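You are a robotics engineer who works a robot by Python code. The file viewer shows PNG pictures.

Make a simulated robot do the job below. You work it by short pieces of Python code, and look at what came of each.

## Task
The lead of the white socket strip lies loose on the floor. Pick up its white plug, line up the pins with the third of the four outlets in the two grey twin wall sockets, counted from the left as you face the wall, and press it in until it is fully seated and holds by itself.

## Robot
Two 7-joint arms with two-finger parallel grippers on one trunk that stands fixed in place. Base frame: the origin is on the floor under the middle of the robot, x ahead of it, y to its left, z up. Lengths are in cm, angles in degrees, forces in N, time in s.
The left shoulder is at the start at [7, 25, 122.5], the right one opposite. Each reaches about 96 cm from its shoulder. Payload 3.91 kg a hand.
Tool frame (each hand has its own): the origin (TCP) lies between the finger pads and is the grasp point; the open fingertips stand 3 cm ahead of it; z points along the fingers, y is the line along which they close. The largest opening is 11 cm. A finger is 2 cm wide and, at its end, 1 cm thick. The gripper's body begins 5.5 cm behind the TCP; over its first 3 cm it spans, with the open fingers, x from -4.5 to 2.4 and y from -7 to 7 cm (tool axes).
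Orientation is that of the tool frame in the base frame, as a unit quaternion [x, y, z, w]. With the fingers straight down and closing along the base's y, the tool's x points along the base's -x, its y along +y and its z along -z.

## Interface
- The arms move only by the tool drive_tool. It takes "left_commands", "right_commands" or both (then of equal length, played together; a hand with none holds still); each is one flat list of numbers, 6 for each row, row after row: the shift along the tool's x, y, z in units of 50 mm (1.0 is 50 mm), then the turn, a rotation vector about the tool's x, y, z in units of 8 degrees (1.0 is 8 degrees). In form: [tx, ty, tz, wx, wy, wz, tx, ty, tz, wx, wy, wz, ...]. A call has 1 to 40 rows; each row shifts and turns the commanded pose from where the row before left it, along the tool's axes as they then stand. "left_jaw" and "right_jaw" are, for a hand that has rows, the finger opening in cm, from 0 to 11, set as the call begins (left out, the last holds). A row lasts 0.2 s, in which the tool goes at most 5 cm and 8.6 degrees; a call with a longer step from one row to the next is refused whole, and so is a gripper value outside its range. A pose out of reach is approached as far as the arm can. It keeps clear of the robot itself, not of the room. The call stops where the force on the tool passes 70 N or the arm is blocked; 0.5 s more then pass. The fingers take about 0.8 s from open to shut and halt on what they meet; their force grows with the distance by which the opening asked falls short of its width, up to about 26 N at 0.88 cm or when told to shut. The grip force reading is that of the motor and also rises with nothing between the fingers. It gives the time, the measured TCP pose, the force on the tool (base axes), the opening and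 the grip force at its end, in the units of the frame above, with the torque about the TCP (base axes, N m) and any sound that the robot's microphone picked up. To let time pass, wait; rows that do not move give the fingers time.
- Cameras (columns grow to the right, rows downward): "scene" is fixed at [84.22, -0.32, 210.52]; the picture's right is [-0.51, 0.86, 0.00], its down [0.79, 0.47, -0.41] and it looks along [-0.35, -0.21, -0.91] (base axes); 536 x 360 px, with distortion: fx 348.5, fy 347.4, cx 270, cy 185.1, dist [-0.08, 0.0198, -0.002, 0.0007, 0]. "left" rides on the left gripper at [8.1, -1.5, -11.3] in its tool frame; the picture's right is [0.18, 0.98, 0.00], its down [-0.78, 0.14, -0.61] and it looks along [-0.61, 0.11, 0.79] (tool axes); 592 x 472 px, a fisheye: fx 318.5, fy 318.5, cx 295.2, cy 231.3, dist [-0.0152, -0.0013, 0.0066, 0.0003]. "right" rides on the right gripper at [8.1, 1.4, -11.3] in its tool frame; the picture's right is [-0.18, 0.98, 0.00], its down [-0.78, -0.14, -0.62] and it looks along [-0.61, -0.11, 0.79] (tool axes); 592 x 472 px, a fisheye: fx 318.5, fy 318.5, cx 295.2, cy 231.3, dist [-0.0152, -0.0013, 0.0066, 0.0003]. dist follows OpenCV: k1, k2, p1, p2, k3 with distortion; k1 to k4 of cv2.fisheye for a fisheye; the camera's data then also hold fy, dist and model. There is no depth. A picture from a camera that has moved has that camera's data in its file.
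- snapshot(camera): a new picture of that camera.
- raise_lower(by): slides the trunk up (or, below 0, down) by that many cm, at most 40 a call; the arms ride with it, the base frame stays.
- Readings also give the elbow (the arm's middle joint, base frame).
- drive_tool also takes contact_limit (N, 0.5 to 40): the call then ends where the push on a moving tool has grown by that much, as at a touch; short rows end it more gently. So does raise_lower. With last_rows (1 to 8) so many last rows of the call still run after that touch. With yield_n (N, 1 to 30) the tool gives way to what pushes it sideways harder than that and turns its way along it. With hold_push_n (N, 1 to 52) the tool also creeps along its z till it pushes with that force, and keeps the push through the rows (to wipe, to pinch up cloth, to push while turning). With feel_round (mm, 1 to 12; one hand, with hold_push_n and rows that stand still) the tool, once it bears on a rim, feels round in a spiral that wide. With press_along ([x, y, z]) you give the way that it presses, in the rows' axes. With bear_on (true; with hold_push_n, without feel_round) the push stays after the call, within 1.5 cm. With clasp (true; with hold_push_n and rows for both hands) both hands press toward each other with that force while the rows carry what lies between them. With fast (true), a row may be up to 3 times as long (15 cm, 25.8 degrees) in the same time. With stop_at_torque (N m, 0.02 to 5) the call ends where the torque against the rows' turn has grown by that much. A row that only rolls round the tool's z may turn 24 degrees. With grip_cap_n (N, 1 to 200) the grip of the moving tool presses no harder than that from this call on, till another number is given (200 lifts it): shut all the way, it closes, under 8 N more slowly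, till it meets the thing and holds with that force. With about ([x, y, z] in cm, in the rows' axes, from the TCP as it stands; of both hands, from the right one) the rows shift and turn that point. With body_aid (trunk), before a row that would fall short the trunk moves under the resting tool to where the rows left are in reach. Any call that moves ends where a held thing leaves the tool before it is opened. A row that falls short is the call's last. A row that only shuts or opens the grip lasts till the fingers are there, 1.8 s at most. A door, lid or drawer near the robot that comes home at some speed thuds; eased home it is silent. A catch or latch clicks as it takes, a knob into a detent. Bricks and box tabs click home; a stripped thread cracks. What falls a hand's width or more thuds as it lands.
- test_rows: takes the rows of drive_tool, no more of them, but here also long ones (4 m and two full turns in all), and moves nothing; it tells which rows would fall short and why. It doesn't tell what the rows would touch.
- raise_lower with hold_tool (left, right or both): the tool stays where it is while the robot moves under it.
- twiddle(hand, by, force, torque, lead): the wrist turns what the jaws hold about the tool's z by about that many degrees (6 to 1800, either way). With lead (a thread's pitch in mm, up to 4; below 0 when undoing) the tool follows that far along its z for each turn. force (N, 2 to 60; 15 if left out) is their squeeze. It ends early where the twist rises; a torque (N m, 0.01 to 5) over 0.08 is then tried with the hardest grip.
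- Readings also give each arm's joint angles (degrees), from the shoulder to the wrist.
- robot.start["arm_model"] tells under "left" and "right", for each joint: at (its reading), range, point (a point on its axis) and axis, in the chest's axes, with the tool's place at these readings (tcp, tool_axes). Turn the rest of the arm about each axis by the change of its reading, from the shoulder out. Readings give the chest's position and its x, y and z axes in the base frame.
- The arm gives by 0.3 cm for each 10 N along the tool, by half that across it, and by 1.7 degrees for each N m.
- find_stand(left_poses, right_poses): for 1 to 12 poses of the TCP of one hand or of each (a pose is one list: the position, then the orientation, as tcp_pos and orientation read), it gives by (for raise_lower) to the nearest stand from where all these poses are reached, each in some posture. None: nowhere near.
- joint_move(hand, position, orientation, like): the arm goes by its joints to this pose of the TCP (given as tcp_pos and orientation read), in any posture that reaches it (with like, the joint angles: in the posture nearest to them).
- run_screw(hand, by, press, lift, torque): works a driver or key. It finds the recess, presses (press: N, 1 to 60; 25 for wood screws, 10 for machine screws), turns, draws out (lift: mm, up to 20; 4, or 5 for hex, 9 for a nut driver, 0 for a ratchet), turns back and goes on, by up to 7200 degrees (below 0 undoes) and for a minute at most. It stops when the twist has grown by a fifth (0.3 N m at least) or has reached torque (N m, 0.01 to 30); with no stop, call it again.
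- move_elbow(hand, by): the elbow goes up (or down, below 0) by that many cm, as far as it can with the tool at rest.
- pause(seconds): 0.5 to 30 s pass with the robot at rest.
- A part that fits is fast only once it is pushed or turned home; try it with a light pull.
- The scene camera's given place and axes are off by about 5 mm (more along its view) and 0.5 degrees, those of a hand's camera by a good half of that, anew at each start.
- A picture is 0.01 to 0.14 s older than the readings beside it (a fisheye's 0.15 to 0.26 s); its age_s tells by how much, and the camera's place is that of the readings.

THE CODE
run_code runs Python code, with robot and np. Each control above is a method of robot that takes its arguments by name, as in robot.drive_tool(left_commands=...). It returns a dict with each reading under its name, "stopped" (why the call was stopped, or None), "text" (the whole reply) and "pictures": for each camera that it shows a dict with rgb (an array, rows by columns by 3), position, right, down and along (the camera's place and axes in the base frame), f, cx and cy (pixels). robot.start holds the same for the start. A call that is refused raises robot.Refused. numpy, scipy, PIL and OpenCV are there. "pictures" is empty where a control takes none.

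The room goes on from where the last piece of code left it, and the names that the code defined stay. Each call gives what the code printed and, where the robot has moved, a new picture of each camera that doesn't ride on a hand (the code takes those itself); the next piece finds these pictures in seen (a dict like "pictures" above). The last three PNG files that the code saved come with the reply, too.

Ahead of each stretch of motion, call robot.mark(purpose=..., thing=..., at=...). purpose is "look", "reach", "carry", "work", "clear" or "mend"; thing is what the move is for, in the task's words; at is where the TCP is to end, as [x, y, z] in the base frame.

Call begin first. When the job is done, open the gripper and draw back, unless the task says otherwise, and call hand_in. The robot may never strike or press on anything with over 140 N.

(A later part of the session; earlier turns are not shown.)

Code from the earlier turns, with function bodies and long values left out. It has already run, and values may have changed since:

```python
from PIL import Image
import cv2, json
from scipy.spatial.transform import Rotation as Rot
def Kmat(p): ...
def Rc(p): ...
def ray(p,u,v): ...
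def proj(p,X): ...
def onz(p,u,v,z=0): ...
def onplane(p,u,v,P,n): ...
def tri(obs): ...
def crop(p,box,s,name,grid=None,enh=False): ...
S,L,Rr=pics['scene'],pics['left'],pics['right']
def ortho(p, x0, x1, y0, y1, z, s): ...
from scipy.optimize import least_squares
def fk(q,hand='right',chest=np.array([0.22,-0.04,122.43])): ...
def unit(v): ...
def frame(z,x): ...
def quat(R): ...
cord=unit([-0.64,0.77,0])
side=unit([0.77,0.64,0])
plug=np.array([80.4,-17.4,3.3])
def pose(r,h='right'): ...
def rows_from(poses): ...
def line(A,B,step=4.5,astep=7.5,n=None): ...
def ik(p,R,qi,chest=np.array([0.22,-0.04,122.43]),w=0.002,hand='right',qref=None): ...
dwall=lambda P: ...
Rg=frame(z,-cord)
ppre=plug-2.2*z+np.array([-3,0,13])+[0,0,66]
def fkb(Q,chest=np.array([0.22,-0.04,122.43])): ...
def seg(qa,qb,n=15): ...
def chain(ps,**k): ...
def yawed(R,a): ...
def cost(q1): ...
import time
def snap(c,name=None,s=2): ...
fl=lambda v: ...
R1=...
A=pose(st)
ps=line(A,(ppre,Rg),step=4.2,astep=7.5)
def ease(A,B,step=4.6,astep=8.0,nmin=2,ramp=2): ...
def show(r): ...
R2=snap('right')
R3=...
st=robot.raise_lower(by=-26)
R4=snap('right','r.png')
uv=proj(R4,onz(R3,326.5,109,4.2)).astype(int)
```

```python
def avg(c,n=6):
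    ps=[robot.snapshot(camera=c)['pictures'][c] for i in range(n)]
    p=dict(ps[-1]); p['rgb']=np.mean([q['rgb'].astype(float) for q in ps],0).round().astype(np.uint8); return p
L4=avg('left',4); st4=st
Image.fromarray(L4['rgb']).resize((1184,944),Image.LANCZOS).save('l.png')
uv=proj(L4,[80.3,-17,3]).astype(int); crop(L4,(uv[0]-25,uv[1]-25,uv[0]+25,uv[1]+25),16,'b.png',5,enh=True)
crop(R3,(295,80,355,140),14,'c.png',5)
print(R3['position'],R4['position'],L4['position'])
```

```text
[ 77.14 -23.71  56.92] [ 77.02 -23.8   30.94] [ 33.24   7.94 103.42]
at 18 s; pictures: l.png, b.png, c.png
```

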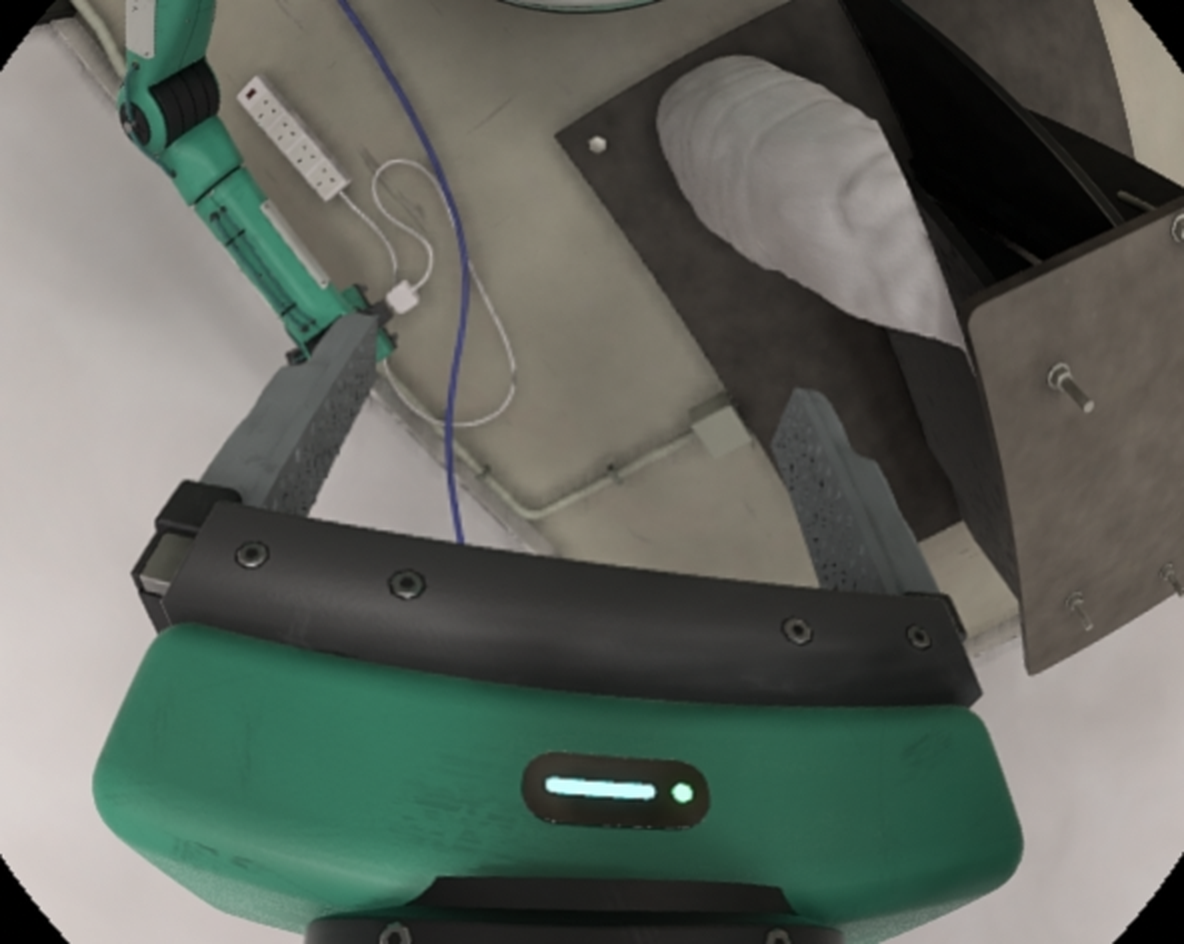

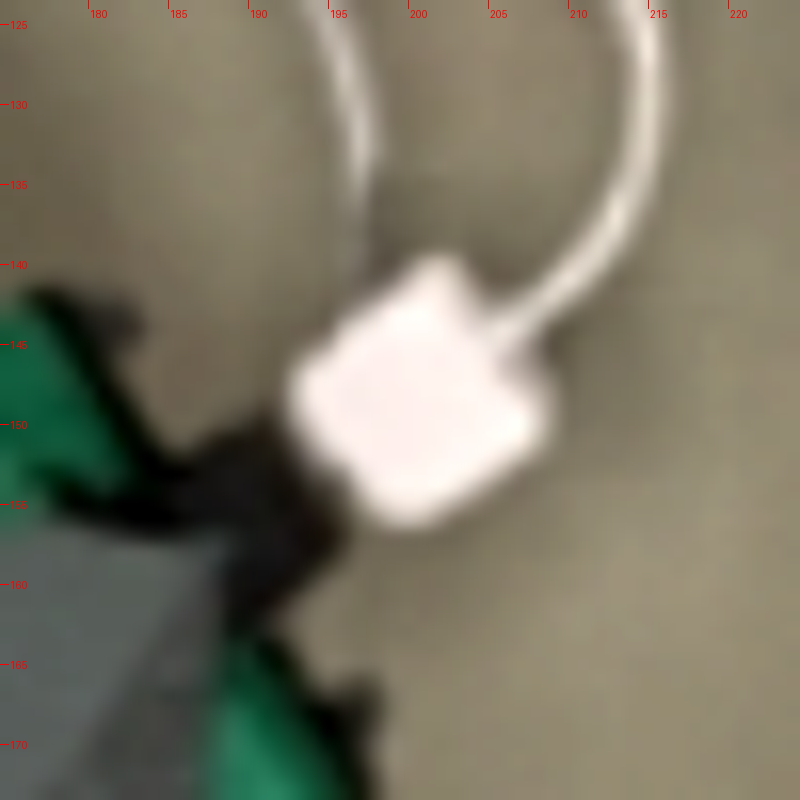

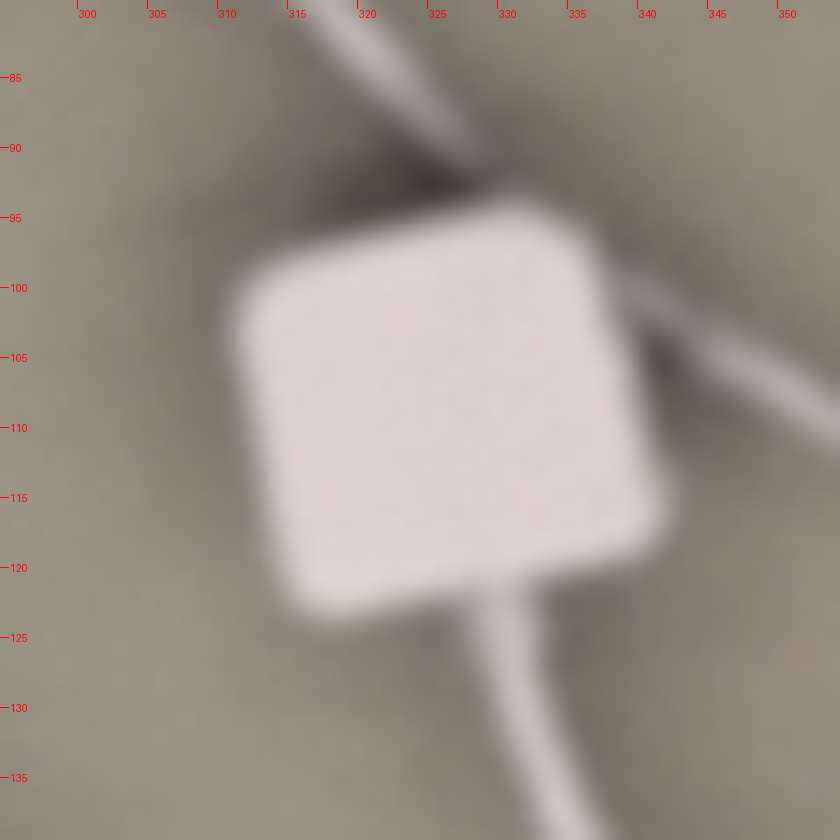

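```python
from scipy.ndimage import map_coordinates, gaussian_filter
from scipy.spatial import ConvexHull
R4=avg('right',5)
def outline(p,c,rmin,rmax,skip=[],n=120,ch=2):
    g=p['rgb'][...,ch].astype(float); out=[]
    for a in np.linspace(0,360,n,endpoint=False):
        if any(lo<=a<=hi for lo,hi in skip): continue
        d=np.array([np.cos(np.radians(a)),np.sin(np.radians(a))]); rs=np.arange(rmin,rmax,0.1)
        pr=map_coordinates(g,[c[1]+rs*d[1],c[0]+rs*d[0]],order=3); gr=-np.gradient(gaussian_filter(pr,4))
        pk=[i for i in range(1,len(gr)-1) if gr[i]>gr[i-1] and gr[i]>=gr[i+1] and gr[i]>0.55*gr.max()]
        if pk: out.append(np.array(c)+rs[pk[-1]]*d)
    return np.array(out)
o4=outline(R4,(295,131),18,36,[(55,95),(290,335)])
o3=outline(R3,(326,109),9,20,[(55,95),(275,335)])
oL=outline(L4,(200.5,148.5),3,11,[(295,345),(230,260)],n=48)
def viz(p,sets,c,h,s):
    from PIL import ImageDraw
    box=(int(c[0]-h),int(c[1]-h),int(c[0]+h),int(c[1]+h)); im=Image.fromarray(p['rgb']).crop(box); im=im.resize((im.width*s,im.height*s),Image.BICUBIC); d=ImageDraw.Draw(im)
    for pts,col in sets:
        for u,v in np.atleast_2d(pts):
            X,Y=(u-box[0]+.5)*s,(v-box[1]+.5)*s; d.ellipse([X-1.5,Y-1.5,X+1.5,Y+1.5],fill=col)
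    return im
def ring(wt,wb,h,rt,rb,zz):
    pts=[]
    for sx,w,r in ((1,wt,rt),(-1,wb,rb)):
        for sy in (1,-1):
            for a in np.radians(np.linspace(-12,102,16)):
                pts.append([sx*(h/2-r+r*np.cos(a)),sy*(w/2-r+r*np.sin(a)),zz])
    return np.array(pts)
def plugR(yaw,tilt,roll):
    # plug frame: x to the earth side, z along the pins
    return frame([0,0,-1],[np.cos(np.radians(yaw)),np.sin(np.radians(yaw)),0])@Rot.from_euler('YX',[tilt,roll],degrees=True).as_matrix()
def sdist(uv,pts):
    H=ConvexHull(uv); return (pts@H.equations[:,:2].T+H.equations[:,2]).max(1)
def model(x):
    wt,wb,h,rt,rb,t=x[6:12]; return np.vstack([ring(wt,wb,h,rt,rb,0),ring(wt,wb,h,rt,rb,t)])@plugR(*x[3:6]).T+x[:3]
views=[(R4,o4),(R3,o3),(L4,oL)]
def resid(x,fix=None):
    M=model(x); r=[]
    for i,(p,o) in enumerate(views):
        off=x[13+2*i:15+2*i]; r+=list((sdist(proj(p,M)+off,o)-x[12])/0.2)+list(off/(0.7 if p is not L4 else 2))
    r+=[x[5]/2,(x[11]-1.9)/0.3,x[12]/0.2]
    if fix is not None: r.append((x[4]-fix)*10)
    return np.array(r)
x0=np.r_[80,-17,4,-45,10,0,4.5,4.8,4.6,.8,.6,2,0,np.zeros(6)]
for fix in (None,-10,0,7,13,20,28):
    s=least_squares(resid,x0,args=(fix,),loss='soft_l1'); print(fix,round(s.cost,1),s.x.round(2))
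    if fix is None: xb=s.x
ims=[viz(p,[(o,'red'),(proj(p,model(xb))+xb[13+2*i:15+2*i],'blue')],o.mean(0).round(),h,480//(2*h)) for i,((p,o),h) in enumerate(zip(views,(40,24,15)))]
Image.fromarray(np.hstack([np.array(i) for i in ims])).save('a.png')
```

```text
None 59.5 [ 80.14 -16.61   2.59 -45.72   0.77   2.32   4.51   4.73   4.52   1.06
   0.65   1.99  -0.11   0.84   0.11  -2.26   0.22  -1.77   0.99]
-10 107.4 [ 80.01 -16.85   3.64 -44.54  -9.74   0.28   4.36   4.43   4.35   1.03
   0.69   1.85   0.13   0.28  -0.87  -3.32  -0.    -0.65   0.6 ]
0 60.5 [ 80.14 -16.6    2.53 -45.63   0.03   2.5    4.54   4.74   4.55   1.11
   0.65   2.    -0.13   0.71  -0.02  -2.3    0.13  -1.87   1.09]
7 85.8 [ 80.05 -16.66   3.13 -45.92   6.92   1.87   4.27   4.66   4.28   0.7
   0.62   1.86   0.08   1.09   0.34  -2.48   0.54  -1.03   0.46]
13 118.7 [ 79.86 -16.74   3.64 -46.24  12.93   3.04   4.1    4.6    4.12   0.56
   0.65   1.68   0.28   0.55   0.15  -3.21   0.62  -0.28   0.16]
20 119.4 [ 79.76 -16.91   3.62 -50.72  19.99  13.28   4.45   4.72   4.67   1.1
   0.76   0.48   0.02   0.04  -0.12  -3.79   0.48   0.44   0.07]
28 131.4 [ 79.6  -16.89   3.98 -52.74  27.98  14.26   4.38   4.68   4.67   1.09
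   0.78   0.92   0.03  -0.12  -0.09  -4.04   0.54   0.7    0.01]
at 18 s; pictures: a.png
```

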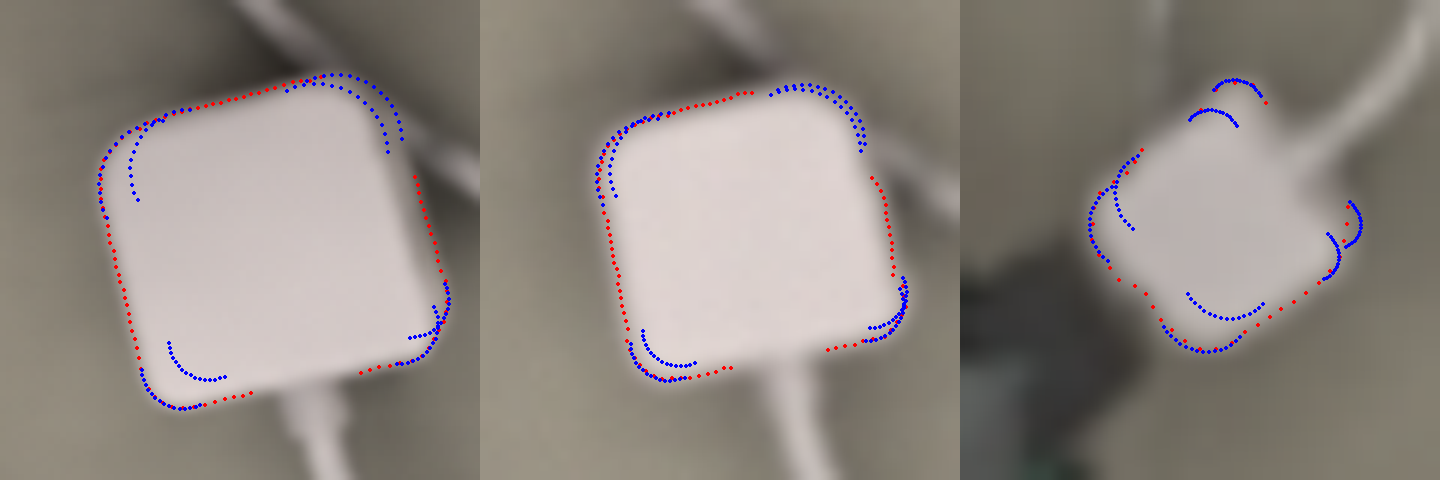

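```python
yaw=-45.7
ex=np.array([np.cos(np.radians(yaw)),np.sin(np.radians(yaw)),0]); side=np.array([-ex[1],ex[0],0])
def graspR(a,b):
    z1=np.array([0,0,-1.])*np.cos(np.radians(b))+side*np.sin(np.radians(b))
    return frame(z1,ex)@Rot.from_euler('Y',a,degrees=True).as_matrix()
A=pose(st)
for tipz in (1.0,2.4):
  for a,b in [(0,15),(0,18),(8,10),(8,13),(13,7),(13,10),(20,5),(30,0)]:
    R=graspR(a,b); p=np.array([80.1,-16.6,tipz+0.7])-2.3*R[:,2]
    print(tipz,a,b,np.linalg.norm(p-19*R[:,2]-np.array([6.94,-24.94,56.5])).round(1),robot.test_rows(right_commands=rows_from(line(A,(p,R))))['text'][:120])
# ortho views of floor
ims=[ortho(p,55,105,-40,0,0.35,12) for p in (R2,R3,R4)]
g=[cv2.cvtColor(i,cv2.COLOR_RGB2GRAY) for i in ims]
Image.fromarray(np.stack(g,2)).resize((960,1200)).save('a.png')
P,Rt=pose(st)
tips=np.array([[sx,sy*4,3] for sx in (1,-1) for sy in (1,-1)])
def totool(p,P,R):
    q=dict(p); q['position']=R.T@(p['position']-P)
    for k in ('right','down','along'): q[k]=R.T@p[k]
    return q
print({k:totool(R4,P,Rt)[k] for k in ('position','right','down','along')})
print(robot.snapshot(camera='right')['text'])
TC=totool(Rr,*pose(robot.start)); print({k:TC[k] for k in ('position','right','down','along')})
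viz(R4,[(proj(TC,tips),'red')],(300,180),110,5).save('b.png')
```

```text
1.0 0 15 77.3 every row is in reach
1.0 0 18 76.8 every row is in reach
1.0 8 10 76.9 every row is in reach
1.0 8 13 76.2 every row is in reach
1.0 13 7 76.8 every row is in reach
1.0 13 10 76.1 every row is in reach
1.0 20 5 76.4 every row is in reach
1.0 30 0 76.8 every row is in reach
2.4 0 15 76.7 every row is in reach
2.4 0 18 76.1 every row is in reach
2.4 8 10 76.3 every row is in reach
2.4 8 13 75.6 every row is in reach
2.4 13 7 76.2 every row is in reach
2.4 13 10 75.4 every row is in reach
2.4 20 5 75.7 every row is in reach
2.4 30 0 76.1 every row is in reach
{'position': array([  7.914,   1.64 , -11.292]), 'right': array([-0.177,  0.984,  0.001]), 'down': array([-0.776, -0.139, -0.615]), 'along': array([-0.605, -0.109,  0.788])}
taken
{'position': array([  8.222,   1.51 , -11.214]), 'right': array([-0.177,  0.984, -0.   ]), 'down': array([-0.775, -0.139, -0.616]), 'along': array([-0.607, -0.109,  0.787])}
at 18 s; pictures: scene, a.png, b.png
```

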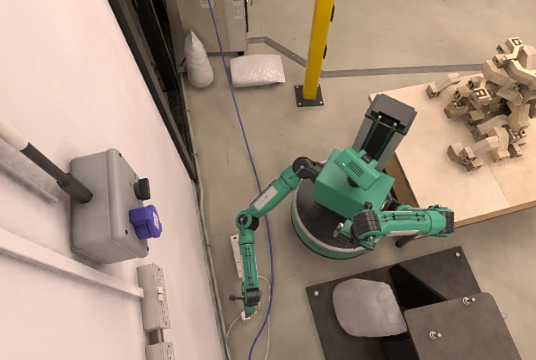

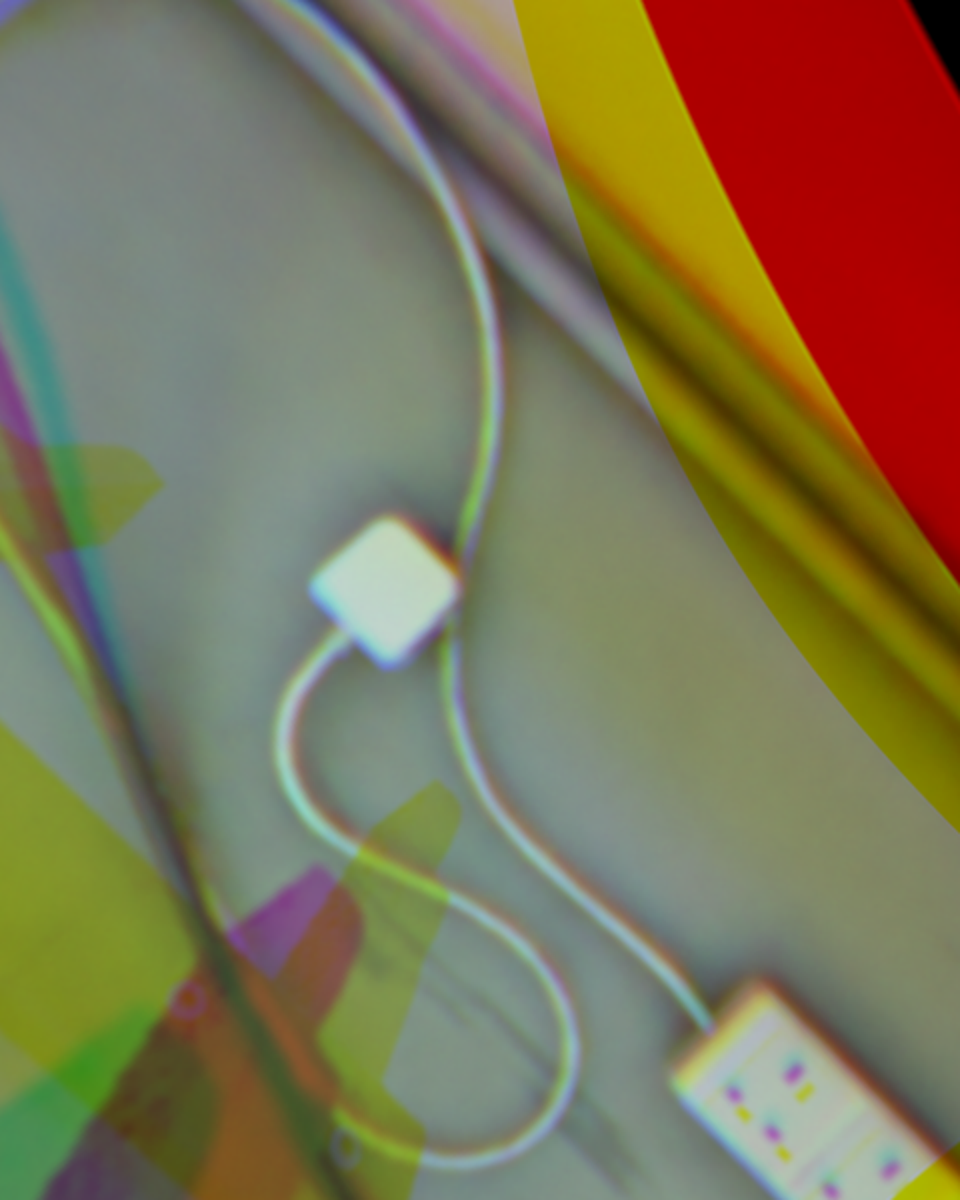

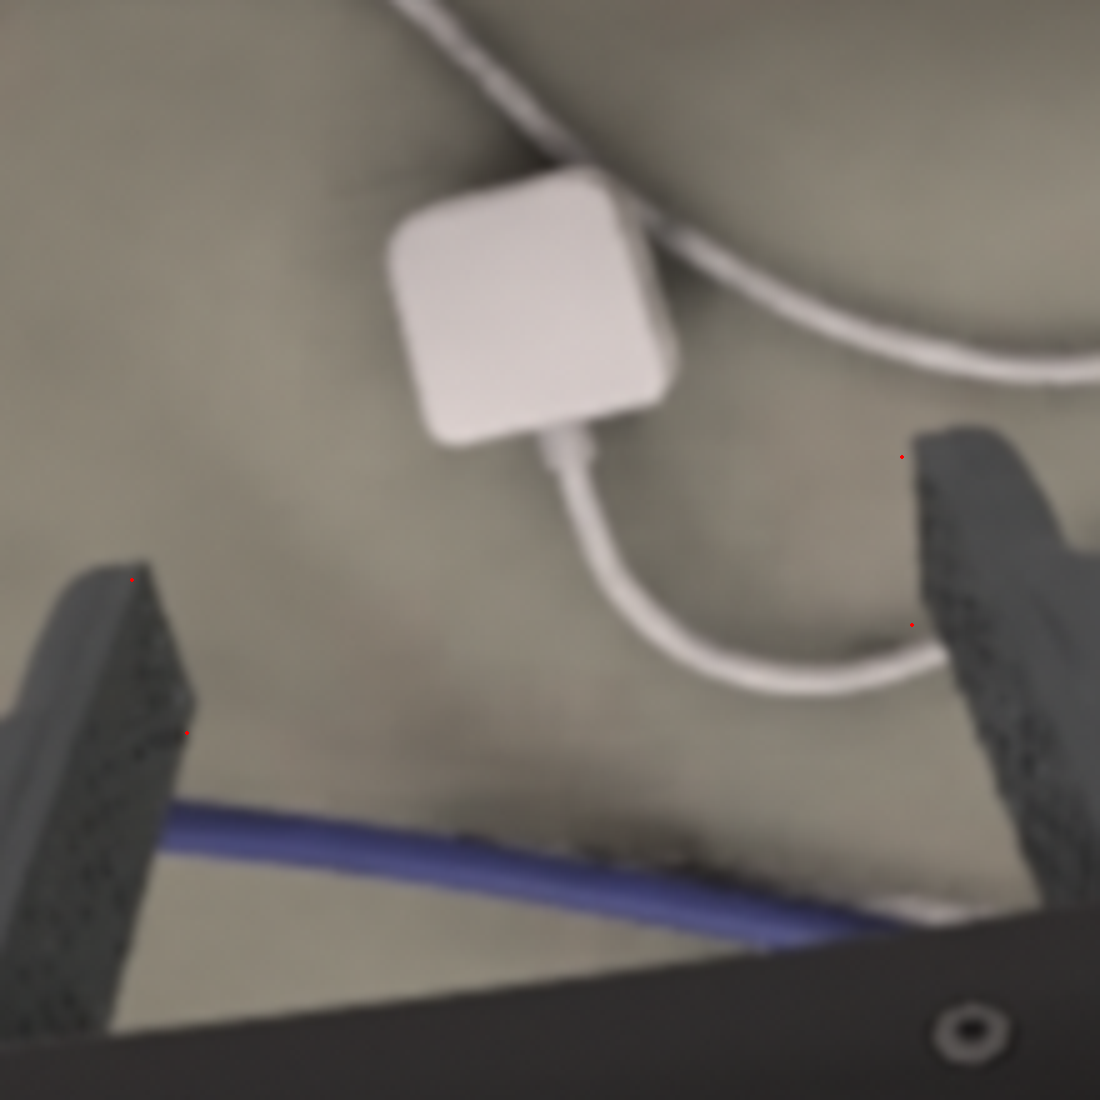

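```python
_r=unit([-0.177,0.984,0]); _a=unit([-0.606,-0.109,0.788]); _r=unit(_r-_a*(_r@_a)); _d=np.cross(_a,_r)
TC=dict(Rr); TC.update(position=np.array([8.1,1.45,-11.3]),right=_r,down=_d,along=_a)
def toolpose(p):
    R=Rot.from_matrix(Rc(p)@Rc(TC).T).as_matrix(); return p['position']-R@TC['position'],R
print(toolpose(R4)[0],toolpose(R2)[0],ppre)
R=graspR(8,11); pg=np.array([80.1,-16.6,3.1])-2.3*R[:,2]
robot.mark(purpose='reach',thing='white plug',at=fl(pg))
tgt=(pg-4.3*R[:,2],R)
st=robot.drive_tool(right_commands=rows_from(ease(toolpose(R4),tgt,step=3)),right_jaw=6.6); show(st)
time.sleep(0.3); R5=avg('right',4); print(toolpose(R5),tgt)
uv=proj(R5,[80.1,-16.6,3]).astype(int)
crop(R5,(uv[0]-85,uv[1]-70,uv[0]+85,uv[1]+90),6,'a.png',10)
```

```text
[ 76.358 -17.311  18.576] [ 76.578 -17.203  84.585] [ 76.802 -17.263  84.413]
stopped None
clock: 19.3
right_tcp_pos: [78.61, -16.63, 9.57]
right_orientation: [0.912, -0.394, 0.097, -0.062]
right_contact_force: [0.4, 0.3, 0.7]
right_torque: [0.01, -0.03, -0.03]
right_grip_width: 6.6
right_grip_force: 0.1
right_joint angles: [59.8, 12.7, -68.1, 41.9, 55.1, -64.6, -104.8]
right_elbow: [41.51, -31.99, 37.44]
right joints allow a turn about the tool's z of: [300.0, -70.0]
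trunk travel left (down, up): [0.0, 94.0]
chest position: [0.26, -0.05, 56.56]
(array([ 78.612, -16.683,   9.514]), array([[ 0.669, -0.708,  0.227],
       [-0.732, -0.68 ,  0.035],
       [ 0.13 , -0.189, -0.973]])) (array([ 78.566, -16.814,   9.516]), array([[ 0.673, -0.703,  0.232],
       [-0.727, -0.686,  0.032],
       [ 0.137, -0.191, -0.972]]))
at 19 s; pictures: scene, a.png
```

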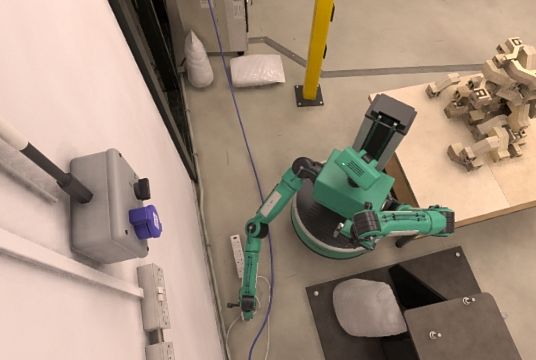

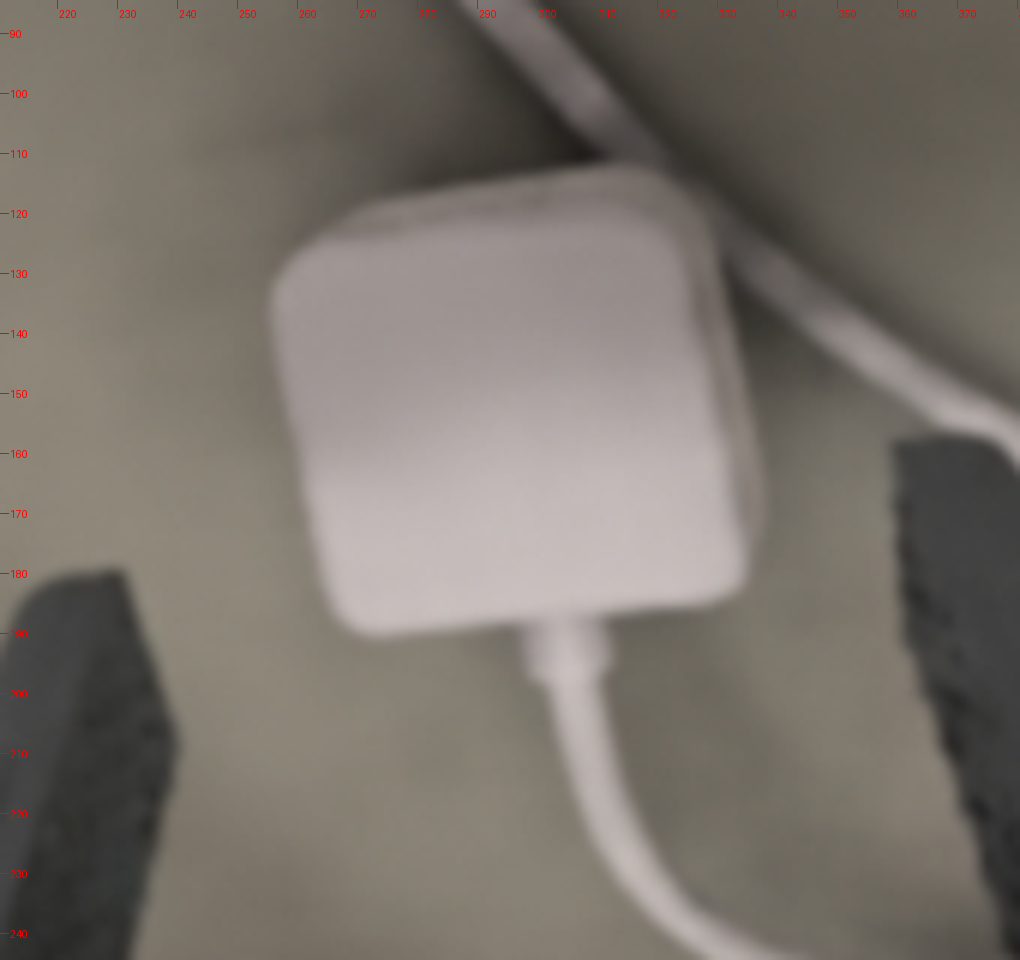

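```python
def outline2(p,init,w=3.0,skip=None,ch=2,sig=0.5,dens=2.0):
    # search along normals of a convex initial outline
    H=ConvexHull(init); V=init[H.vertices]; V=np.vstack([V,V[:1]]); s=np.r_[0,np.cumsum(np.linalg.norm(np.diff(V,axis=0),axis=1))]
    f=lambda t:np.array([np.interp(t%s[-1],s,V[:,0]),np.interp(t%s[-1],s,V[:,1])])
    g=p['rgb'].astype(float).mean(2); out=[]; c=V.mean(0)
    for t in np.arange(0,s[-1],dens):
        q=f(t); tg=unit(f(t+1)-f(t-1)); n=np.array([tg[1],-tg[0]]); n*=np.sign(n@(q-c))
        if skip and skip(*q): continue
        rs=np.arange(-w,w,0.1); pr=map_coordinates(g,[q[1]+rs*n[1],q[0]+rs*n[0]],order=3); gr=np.abs(np.gradient(gaussian_filter(pr,sig*10,mode='nearest')))
        i=gr.argmax()
        if 2<i<len(rs)-3: out.append(q+rs[i]*n)
    return np.array(out)
init5=np.array([(255,136),(257,130),(263,124),(272,118),(290,114.5),(314,111.3),(322,114),(328,121),(334,143),(338,165),(337,174),(334.5,181),(330,184.5),(300,188),(273,190.7),(267,188.5),(264,183),(259,158)],float)
o5=outline2(R5,init5,skip=lambda u,v:(295<u<314 and v>180) or (u>311 and v<129))
o4=outline2(R4,np.vstack([o4,[(312,106),(317,115)]]),skip=lambda u,v:(295<u<309 and v>148) or (u>300 and v<117))
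o3=outline2(R3,np.vstack([o3,[(332,94),(336,97)]]),skip=lambda u,v:(326.5<u<334.5 and v>117) or (u>328 and v<103))
def model(x):
    wt,wb,h,rt,rb,t,rho=x[6:13]
    return np.vstack([ring(wt-2*rho,wb-2*rho,h-2*rho,rt-rho,rb-rho,zz) for zz in (rho,t-rho)])@plugR(*x[3:6]).T+x[:3]
# floor cord centre lines
def cordpts(p):
    im=ortho(p,66,96,-30,-8,0.35,20)[...,2].astype(float); im=gaussian_filter(im,3)-gaussian_filter(im,12); out=[]
    for x in np.r_[np.arange(68,77.1,0.5),np.arange(85,92.1,0.5)]:
        i=int(round((96-x)*20)); yg=np.interp(x,[68,72,76,85,92],[-25.3,-21.3,-19.3,-19.9,-20.5]); j=int((-8-yg)*20)
        k=j-22+im[i,j-22:j+22].argmax(); out.append((x,-8-k/20))
    return np.array(out)
c3,c4,c5=[cordpts(p) for p in (R3,R4,R5)]
print(np.c_[c4,c3[:,1]-c4[:,1],c5[:,1]-c4[:,1]].round(2).T)
views=[(R5,o5),(R4,o4),(R3,o3),(L4,oL)]
def resid(x,fix=None):
    M=model(x); r=[]
    for i,(p,o) in enumerate(views):
        off=x[14+2*i:16+2*i]; D=np.linalg.norm(M.mean(0)-p['position'])
        r+=list((sdist(proj(p,M)+off,o)-x[13]-x[12]*320/D)/(0.2 if p is not L4 else .4))+list(off/((0.5+0.06*320/D) if p is not L4 else 2))
    r+=[x[5]/2,(x[11]-2.0)/0.3,x[13]/0.2,(x[12]-0.25)/0.1]
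    if fix is not None: r.append((x[4]-fix)*10)
    return np.array(r)
x0=np.r_[80,-16.7,3.5,-45,5,0,4.5,4.7,4.5,1,.6,2,.25,0,np.zeros(8)]
for fix in (None,-5,0,7,13):
    s=least_squares(resid,x0,args=(fix,),loss='soft_l1'); print(fix,round(s.cost,1),s.x.round(2))
    if fix is None: xb=s.x
ims=[viz(p,[(o,'red'),(proj(p,model(xb))+xb[14+2*i:16+2*i],'blue')],o.mean(0).round(),h,480//(2*h)) for i,((p,o),h) in enumerate(zip(views,(60,40,24)))]
Image.fromarray(np.hstack([np.array(i) for i in ims])).save('a.png')
ims=[ortho(p,70,90,-26,-6,0.35,40) for p in (R3,R4,R5)]
Image.fromarray(np.stack([cv2.cvtColor(i,cv2.COLOR_RGB2GRAY) for i in ims],2)).save('b.png')
```

```text
[[ 68.    68.5   69.    69.5   70.    70.5   71.    71.5   72.    72.5
   73.    73.5   74.    74.5   75.    75.5   76.    76.5   77.    85.
   85.5   86.    86.5   87.    87.5   88.    88.5   89.    89.5   90.
   90.5   91.    91.5   92.  ]
 [-25.95 -25.5  -25.05 -24.85 -23.7  -23.25 -23.   -20.7  -20.2  -19.95
  -19.8  -19.6  -19.4  -19.25 -19.15 -19.05 -19.   -18.95 -18.95 -20.3
  -20.4  -20.5  -20.55 -20.6  -20.65 -20.65 -20.65 -20.65 -20.6  -20.6
  -20.55 -20.45 -20.4  -20.3 ]
 [  1.75   1.8   -0.3    2.15  -0.4   -0.15   1.8    0.     0.     0.
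    0.1    0.15   0.2    0.2    0.25   0.25   0.35   0.3    0.3    0.35
    0.3    0.3    0.3    0.25   0.25   0.25   0.2    0.2    0.2    0.25
    0.2    0.15   0.15   0.1 ]
 [  1.75   0.     0.05   0.3   -0.5   -0.05   1.8    0.     0.     0.
    0.1    0.15   0.05   0.05   0.1    0.05   0.1    0.15   0.2    0.2
    0.15   0.2    0.15   0.15   0.2    0.2    0.2    0.2    0.15   0.2
    0.2    0.2    0.2    0.2 ]]
None 97.7 [ 80.43 -16.59   3.52 -45.45   0.39   0.38   4.37   4.58   4.39   0.98
   0.59   2.02   0.2    0.07   2.91   0.91   5.17   0.3   -0.41   0.75
  -1.14  -0.62]
-5 126.6 [ 80.18 -16.65   3.79 -44.72  -4.03   0.03   4.33   4.47   4.33   1.06
   0.57   1.8    0.1    0.2    0.07  -3.78   3.22  -1.74  -1.74  -0.13
  -0.9   -0.23]
0 98.0 [ 80.41 -16.6    3.53 -45.38   0.02   0.34   4.38   4.58   4.39   1.
   0.59   2.     0.2    0.07   2.6    0.53   4.96   0.08  -0.53   0.64
  -1.14  -0.57]
7 149.6 [ 80.97 -17.22   2.91 -46.08   4.    -0.05   4.4    4.65   4.45   0.92
   0.59   2.16   0.17  -0.07   2.38  17.05   5.28  10.55  -0.04   6.06
   0.3   -1.13]
13 209.6 [ 80.97 -17.22   2.91 -46.08   4.01  -0.05   4.4    4.65   4.45   0.92
   0.59   2.16   0.17  -0.07   2.38  17.07   5.28  10.56  -0.04   6.06
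   0.3   -1.13]
at 19 s; pictures: a.png, b.png
```

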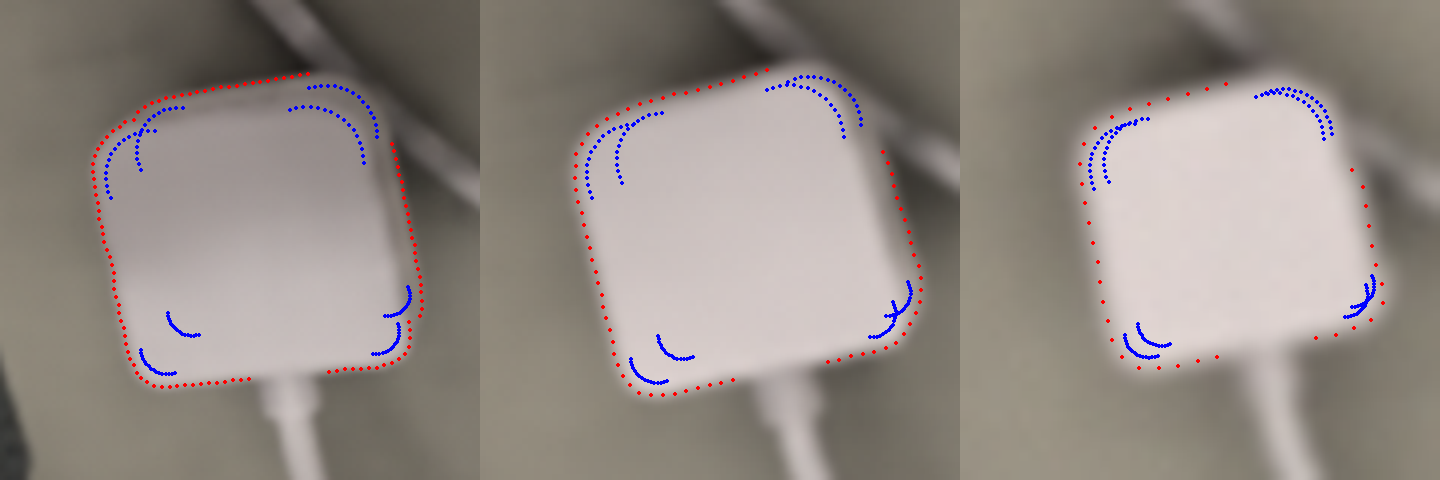

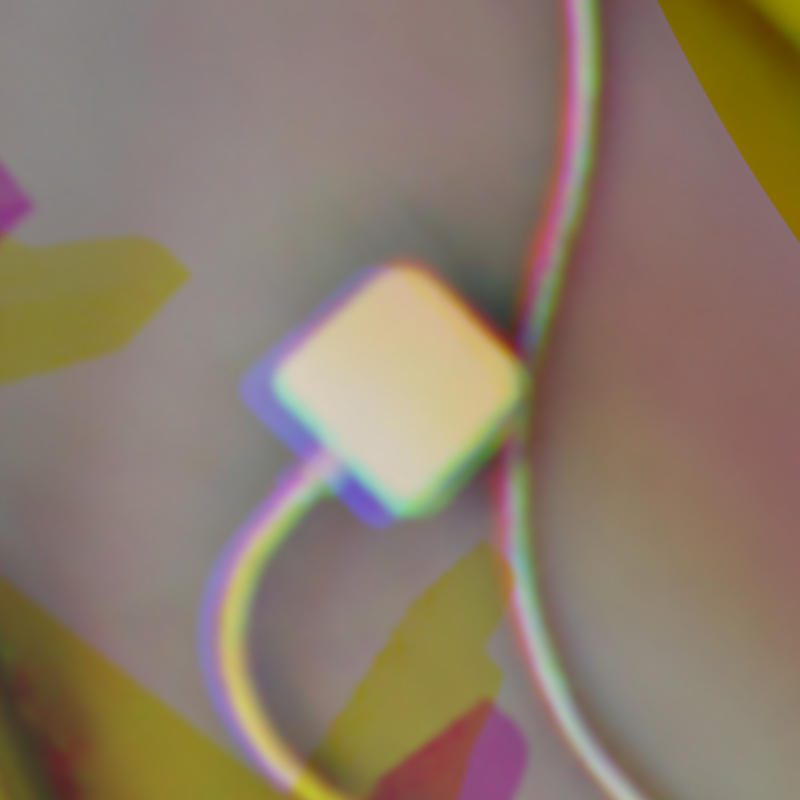

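```python
yaw=-45.5
ex=np.array([np.cos(np.radians(yaw)),np.sin(np.radians(yaw)),0]); side=np.array([-ex[1],ex[0],0])
xfloor=xb.copy()
R=graspR(20,3); tip=np.array([80.25,-16.48,2.3])+0.07*ex
pg=tip-3*R[:,2]; print(pg,np.linalg.norm(pg-19*R[:,2]-np.array([6.98,-24.94,56.5])))
p0,R0=toolpose(R5); t0=p0+3*R0[:,2]; rv=Rot.from_matrix(R0.T@R).as_rotvec()
ps=[]
for s,u in [(0,0),(.1,.2),(.3,.52),(.55,.82),(.78,1),(.93,1),(1,1)]:
    Rk=R0@Rot.from_rotvec(rv*u).as_matrix(); tk=t0+(tip-t0)*np.array([u,u,s]); ps.append((tk-3*Rk[:,2],Rk))
print(robot.test_rows(right_commands=rows_from(ps))['text'])
robot.mark(purpose='reach',thing='white plug',at=fl(pg))
st=robot.drive_tool(right_commands=rows_from(ps),contact_limit=8); show(st)
time.sleep(0.3); R6=avg('right',4); P6,T6=toolpose(R6); print(P6+3*T6[:,2],tip,np.degrees(Rot.from_matrix(R.T@T6).as_rotvec()))
crop(R6,(205,115,395,285),6,'a.png',10)
```

```text
[ 79.475 -15.902   5.115] 76.29638239613082
every row is in reach
stopped None
clock: 21.7
right_tcp_pos: [79.75, -16.01, 4.85]
right_orientation: [0.906, -0.384, 0.172, 0.044]
right_contact_force: [0.5, -0.2, 0.1]
right_torque: [-0.01, 0.01, 0.04]
right_grip_width: 6.6
right_grip_force: 0.0
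right_joint angles: [60.9, 0.0, -74.8, 21.2, 44.7, -59.0, -102.9]
right_elbow: [42.22, -23.39, 37.37]
right joints allow a turn about the tool's z of: [280.0, -70.0]
trunk travel left (down, up): [0.0, 94.0]
chest position: [0.27, -0.03, 56.56]
[ 80.544 -16.573   2.186] [ 80.299 -16.53    2.3  ] [ 0.013  0.275 -0.119]
at 22 s; pictures: scene, a.png
```

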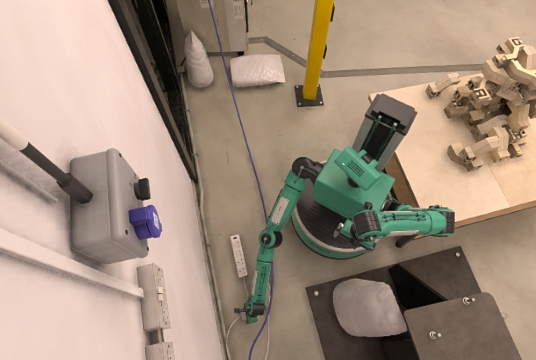

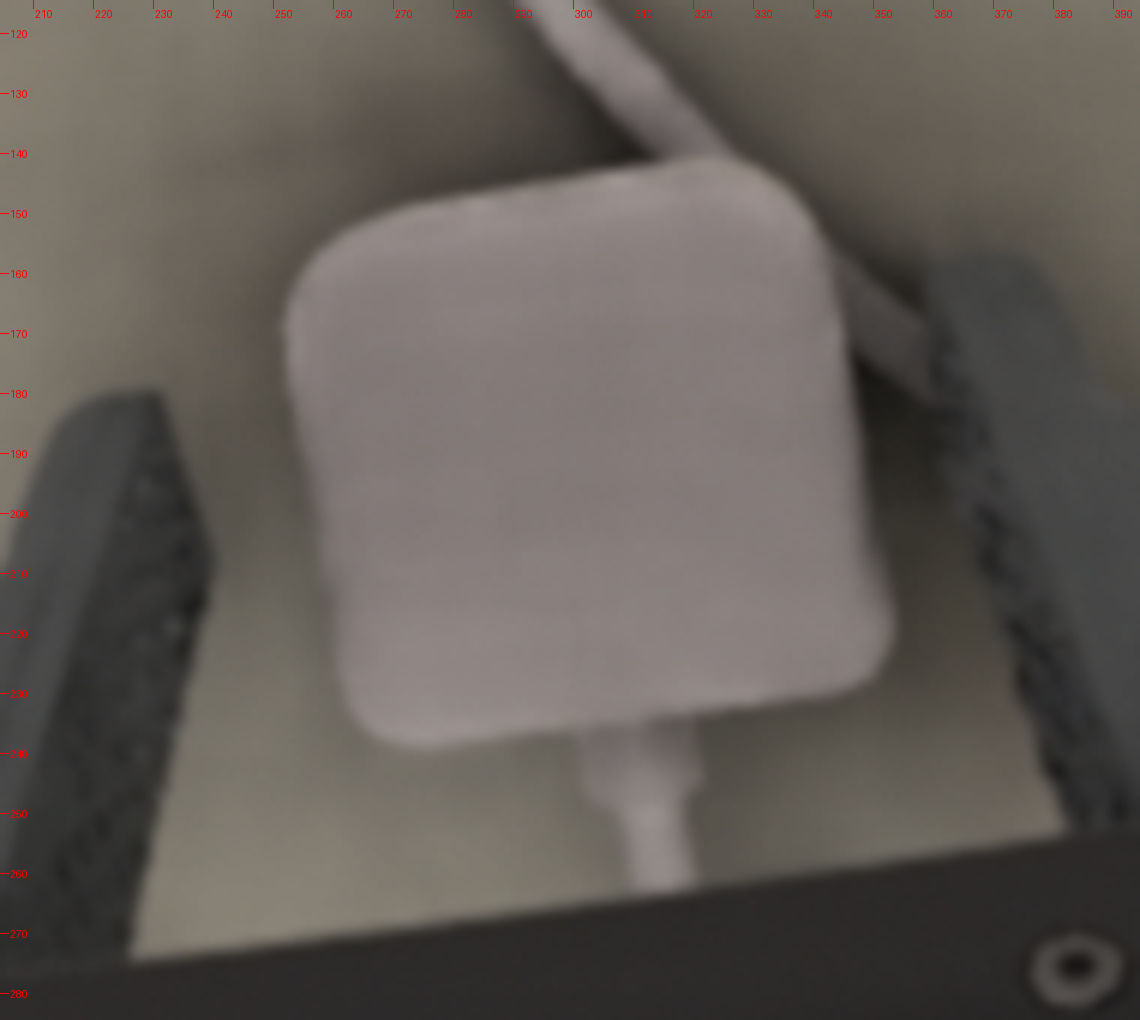

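```python
init6=np.array([(251.5,168),(254,160),(262,153),(275,148),(300,143.7),(323,140.3),(332,143),(339,150),(343,160),(348,188),(353.5,218),(352,225),(346,229.5),(310,234),(275,239),(267,237),(262,232),(256,198)],float)
o6=outline2(R6,init6,skip=lambda u,v:(298<u<323 and v>225) or (u>314 and v<143) or (u>335 and 153<v<175) or (u>340 and 190<v<212) or (u<265 and 190<v<225))
views=[(R6,o6),(R5,o5),(R4,o4),(R3,o3),(L4,oL)]
x0=np.r_[xfloor[:14],0,0,xfloor[14:]]
s=least_squares(resid,x0,loss='soft_l1'); xb=s.x; print(round(s.cost,1),xb.round(2))
for zz in (3.2,3.5,3.8,4.1):
    s=least_squares(lambda x:np.r_[resid(np.r_[x[:2],zz,x[3:]])],xb,loss='soft_l1'); print(zz,round(s.cost,1),s.x.round(2))
viz(R6,[(o6,'red'),(proj(R6,model(xb))+xb[14:16],'blue'),(proj(TC,[[sx,sy*3.3,3] for sx in (1,-1) for sy in (1,-1)]),'green')],(300,190),85,6).save('a.png')
Rp=plugR(*xb[3:6]); c=onz(R6,*(proj(R6,xb[:3])+xb[14:16]),xb[2])
print('tip corners in plug frame',[(Rp.T@(P6+T6@[sx,sy*2.2,3]-c)).round(2) for sx in (1,-1) for sy in (1,-1)])
```

```text
133.3 [ 80.27 -16.75   3.7  -45.09   0.15   0.46   4.29   4.5    4.3    1.01
   0.59   1.47  -0.03   0.25   2.48  -1.06   0.8   -0.76   3.81   0.03
  -1.43   0.77  -0.46  -0.64]
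3.2 151.1 [ 80.39 -16.57  34.19 -45.29   0.63   0.99   4.44   4.67   4.46   1.05
   0.63   1.3   -0.15  -0.2    5.81  -0.92   2.73   0.22   5.01  -0.3
  -0.52   0.44  -1.34  -0.4 ]
3.5 136.0 [ 80.31 -16.68   5.34 -45.15   0.3    0.62   4.35   4.57   4.37   1.03
   0.6    1.41  -0.08   0.07   3.68  -1.03   1.46  -0.4    4.21  -0.11
  -1.11   0.64  -0.8   -0.52]
3.8 134.0 [ 80.25 -16.79   4.36 -45.06   0.05   0.38   4.26   4.46   4.26   1.
   0.58   1.51  -0.01   0.35   1.91  -1.05   0.51  -0.95   3.64   0.11
  -1.58   0.85  -0.28  -0.71]
4.1 144.1 [ 80.21 -16.88  35.92 -44.98  -0.24   0.16   4.17   4.36   4.17   0.97
   0.55   1.61   0.06   0.63   0.56  -1.02  -0.09  -1.46   3.31   0.34
  -1.91   1.07   0.21  -0.95]
tip corners in plug frame [array([0.96, 1.78, 1.27]), array([ 0.98, -2.61,  1.07]), array([-0.92,  1.74,  1.95]), array([-0.9 , -2.65,  1.76])]
at 22 s; pictures: a.png
```

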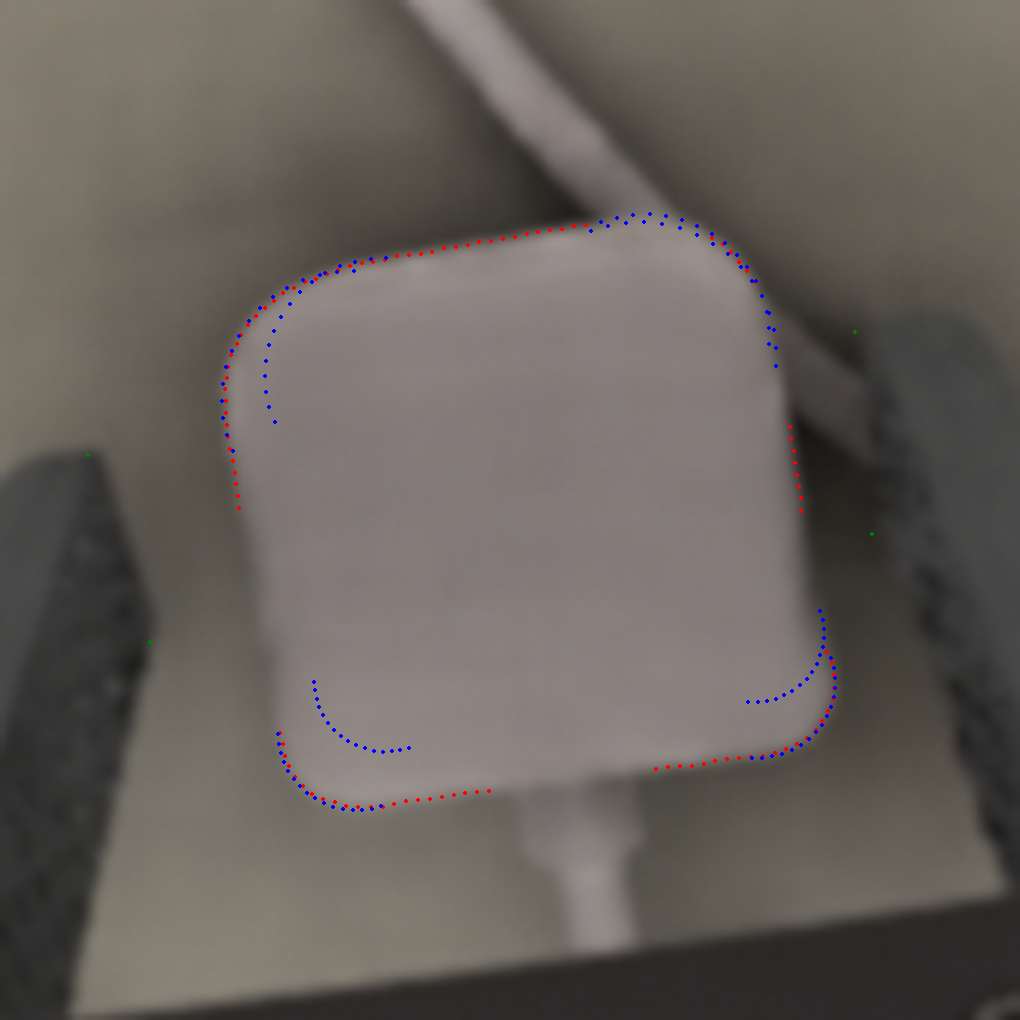

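```python
d=T6.T@np.array([0,0,0.33])+[0,0.28,0]
st=robot.drive_tool(right_commands=fl(np.r_[d/5,0,0,0]),right_jaw=5.7)
st=robot.drive_tool(right_commands=[0.]*12,right_jaw=0); show(st)
time.sleep(0.3); R7=avg('right',4); P7,T7=toolpose(R7); print(P7+3*T7[:,2])
crop(R7,(205,115,395,285),6,'a.png',10)
```

```text
stopped None
clock: 23.4
right_tcp_pos: [79.49, -16.16, 5.24]
right_orientation: [0.906, -0.384, 0.171, 0.042]
right_contact_force: [-1.1, 0.0, 1.3]
right_mean force: [0.05, 0.39, 0.73]
right_torque: [-0.01, 0.07, -0.01]
right_grip_width: 4.62
right_grip_force: 25.8
right_joint angles: [60.5, 2.2, -75.0, 25.7, 44.2, -60.5, -101.1]
right_elbow: [42.11, -24.78, 37.47]
right joints allow a turn about the tool's z of: [280.0, -70.0]
trunk travel left (down, up): [0.0, 94.0]
chest position: [0.25, -0.03, 56.56]
[ 80.249 -16.811   2.519]
at 23 s; pictures: scene, a.png
```

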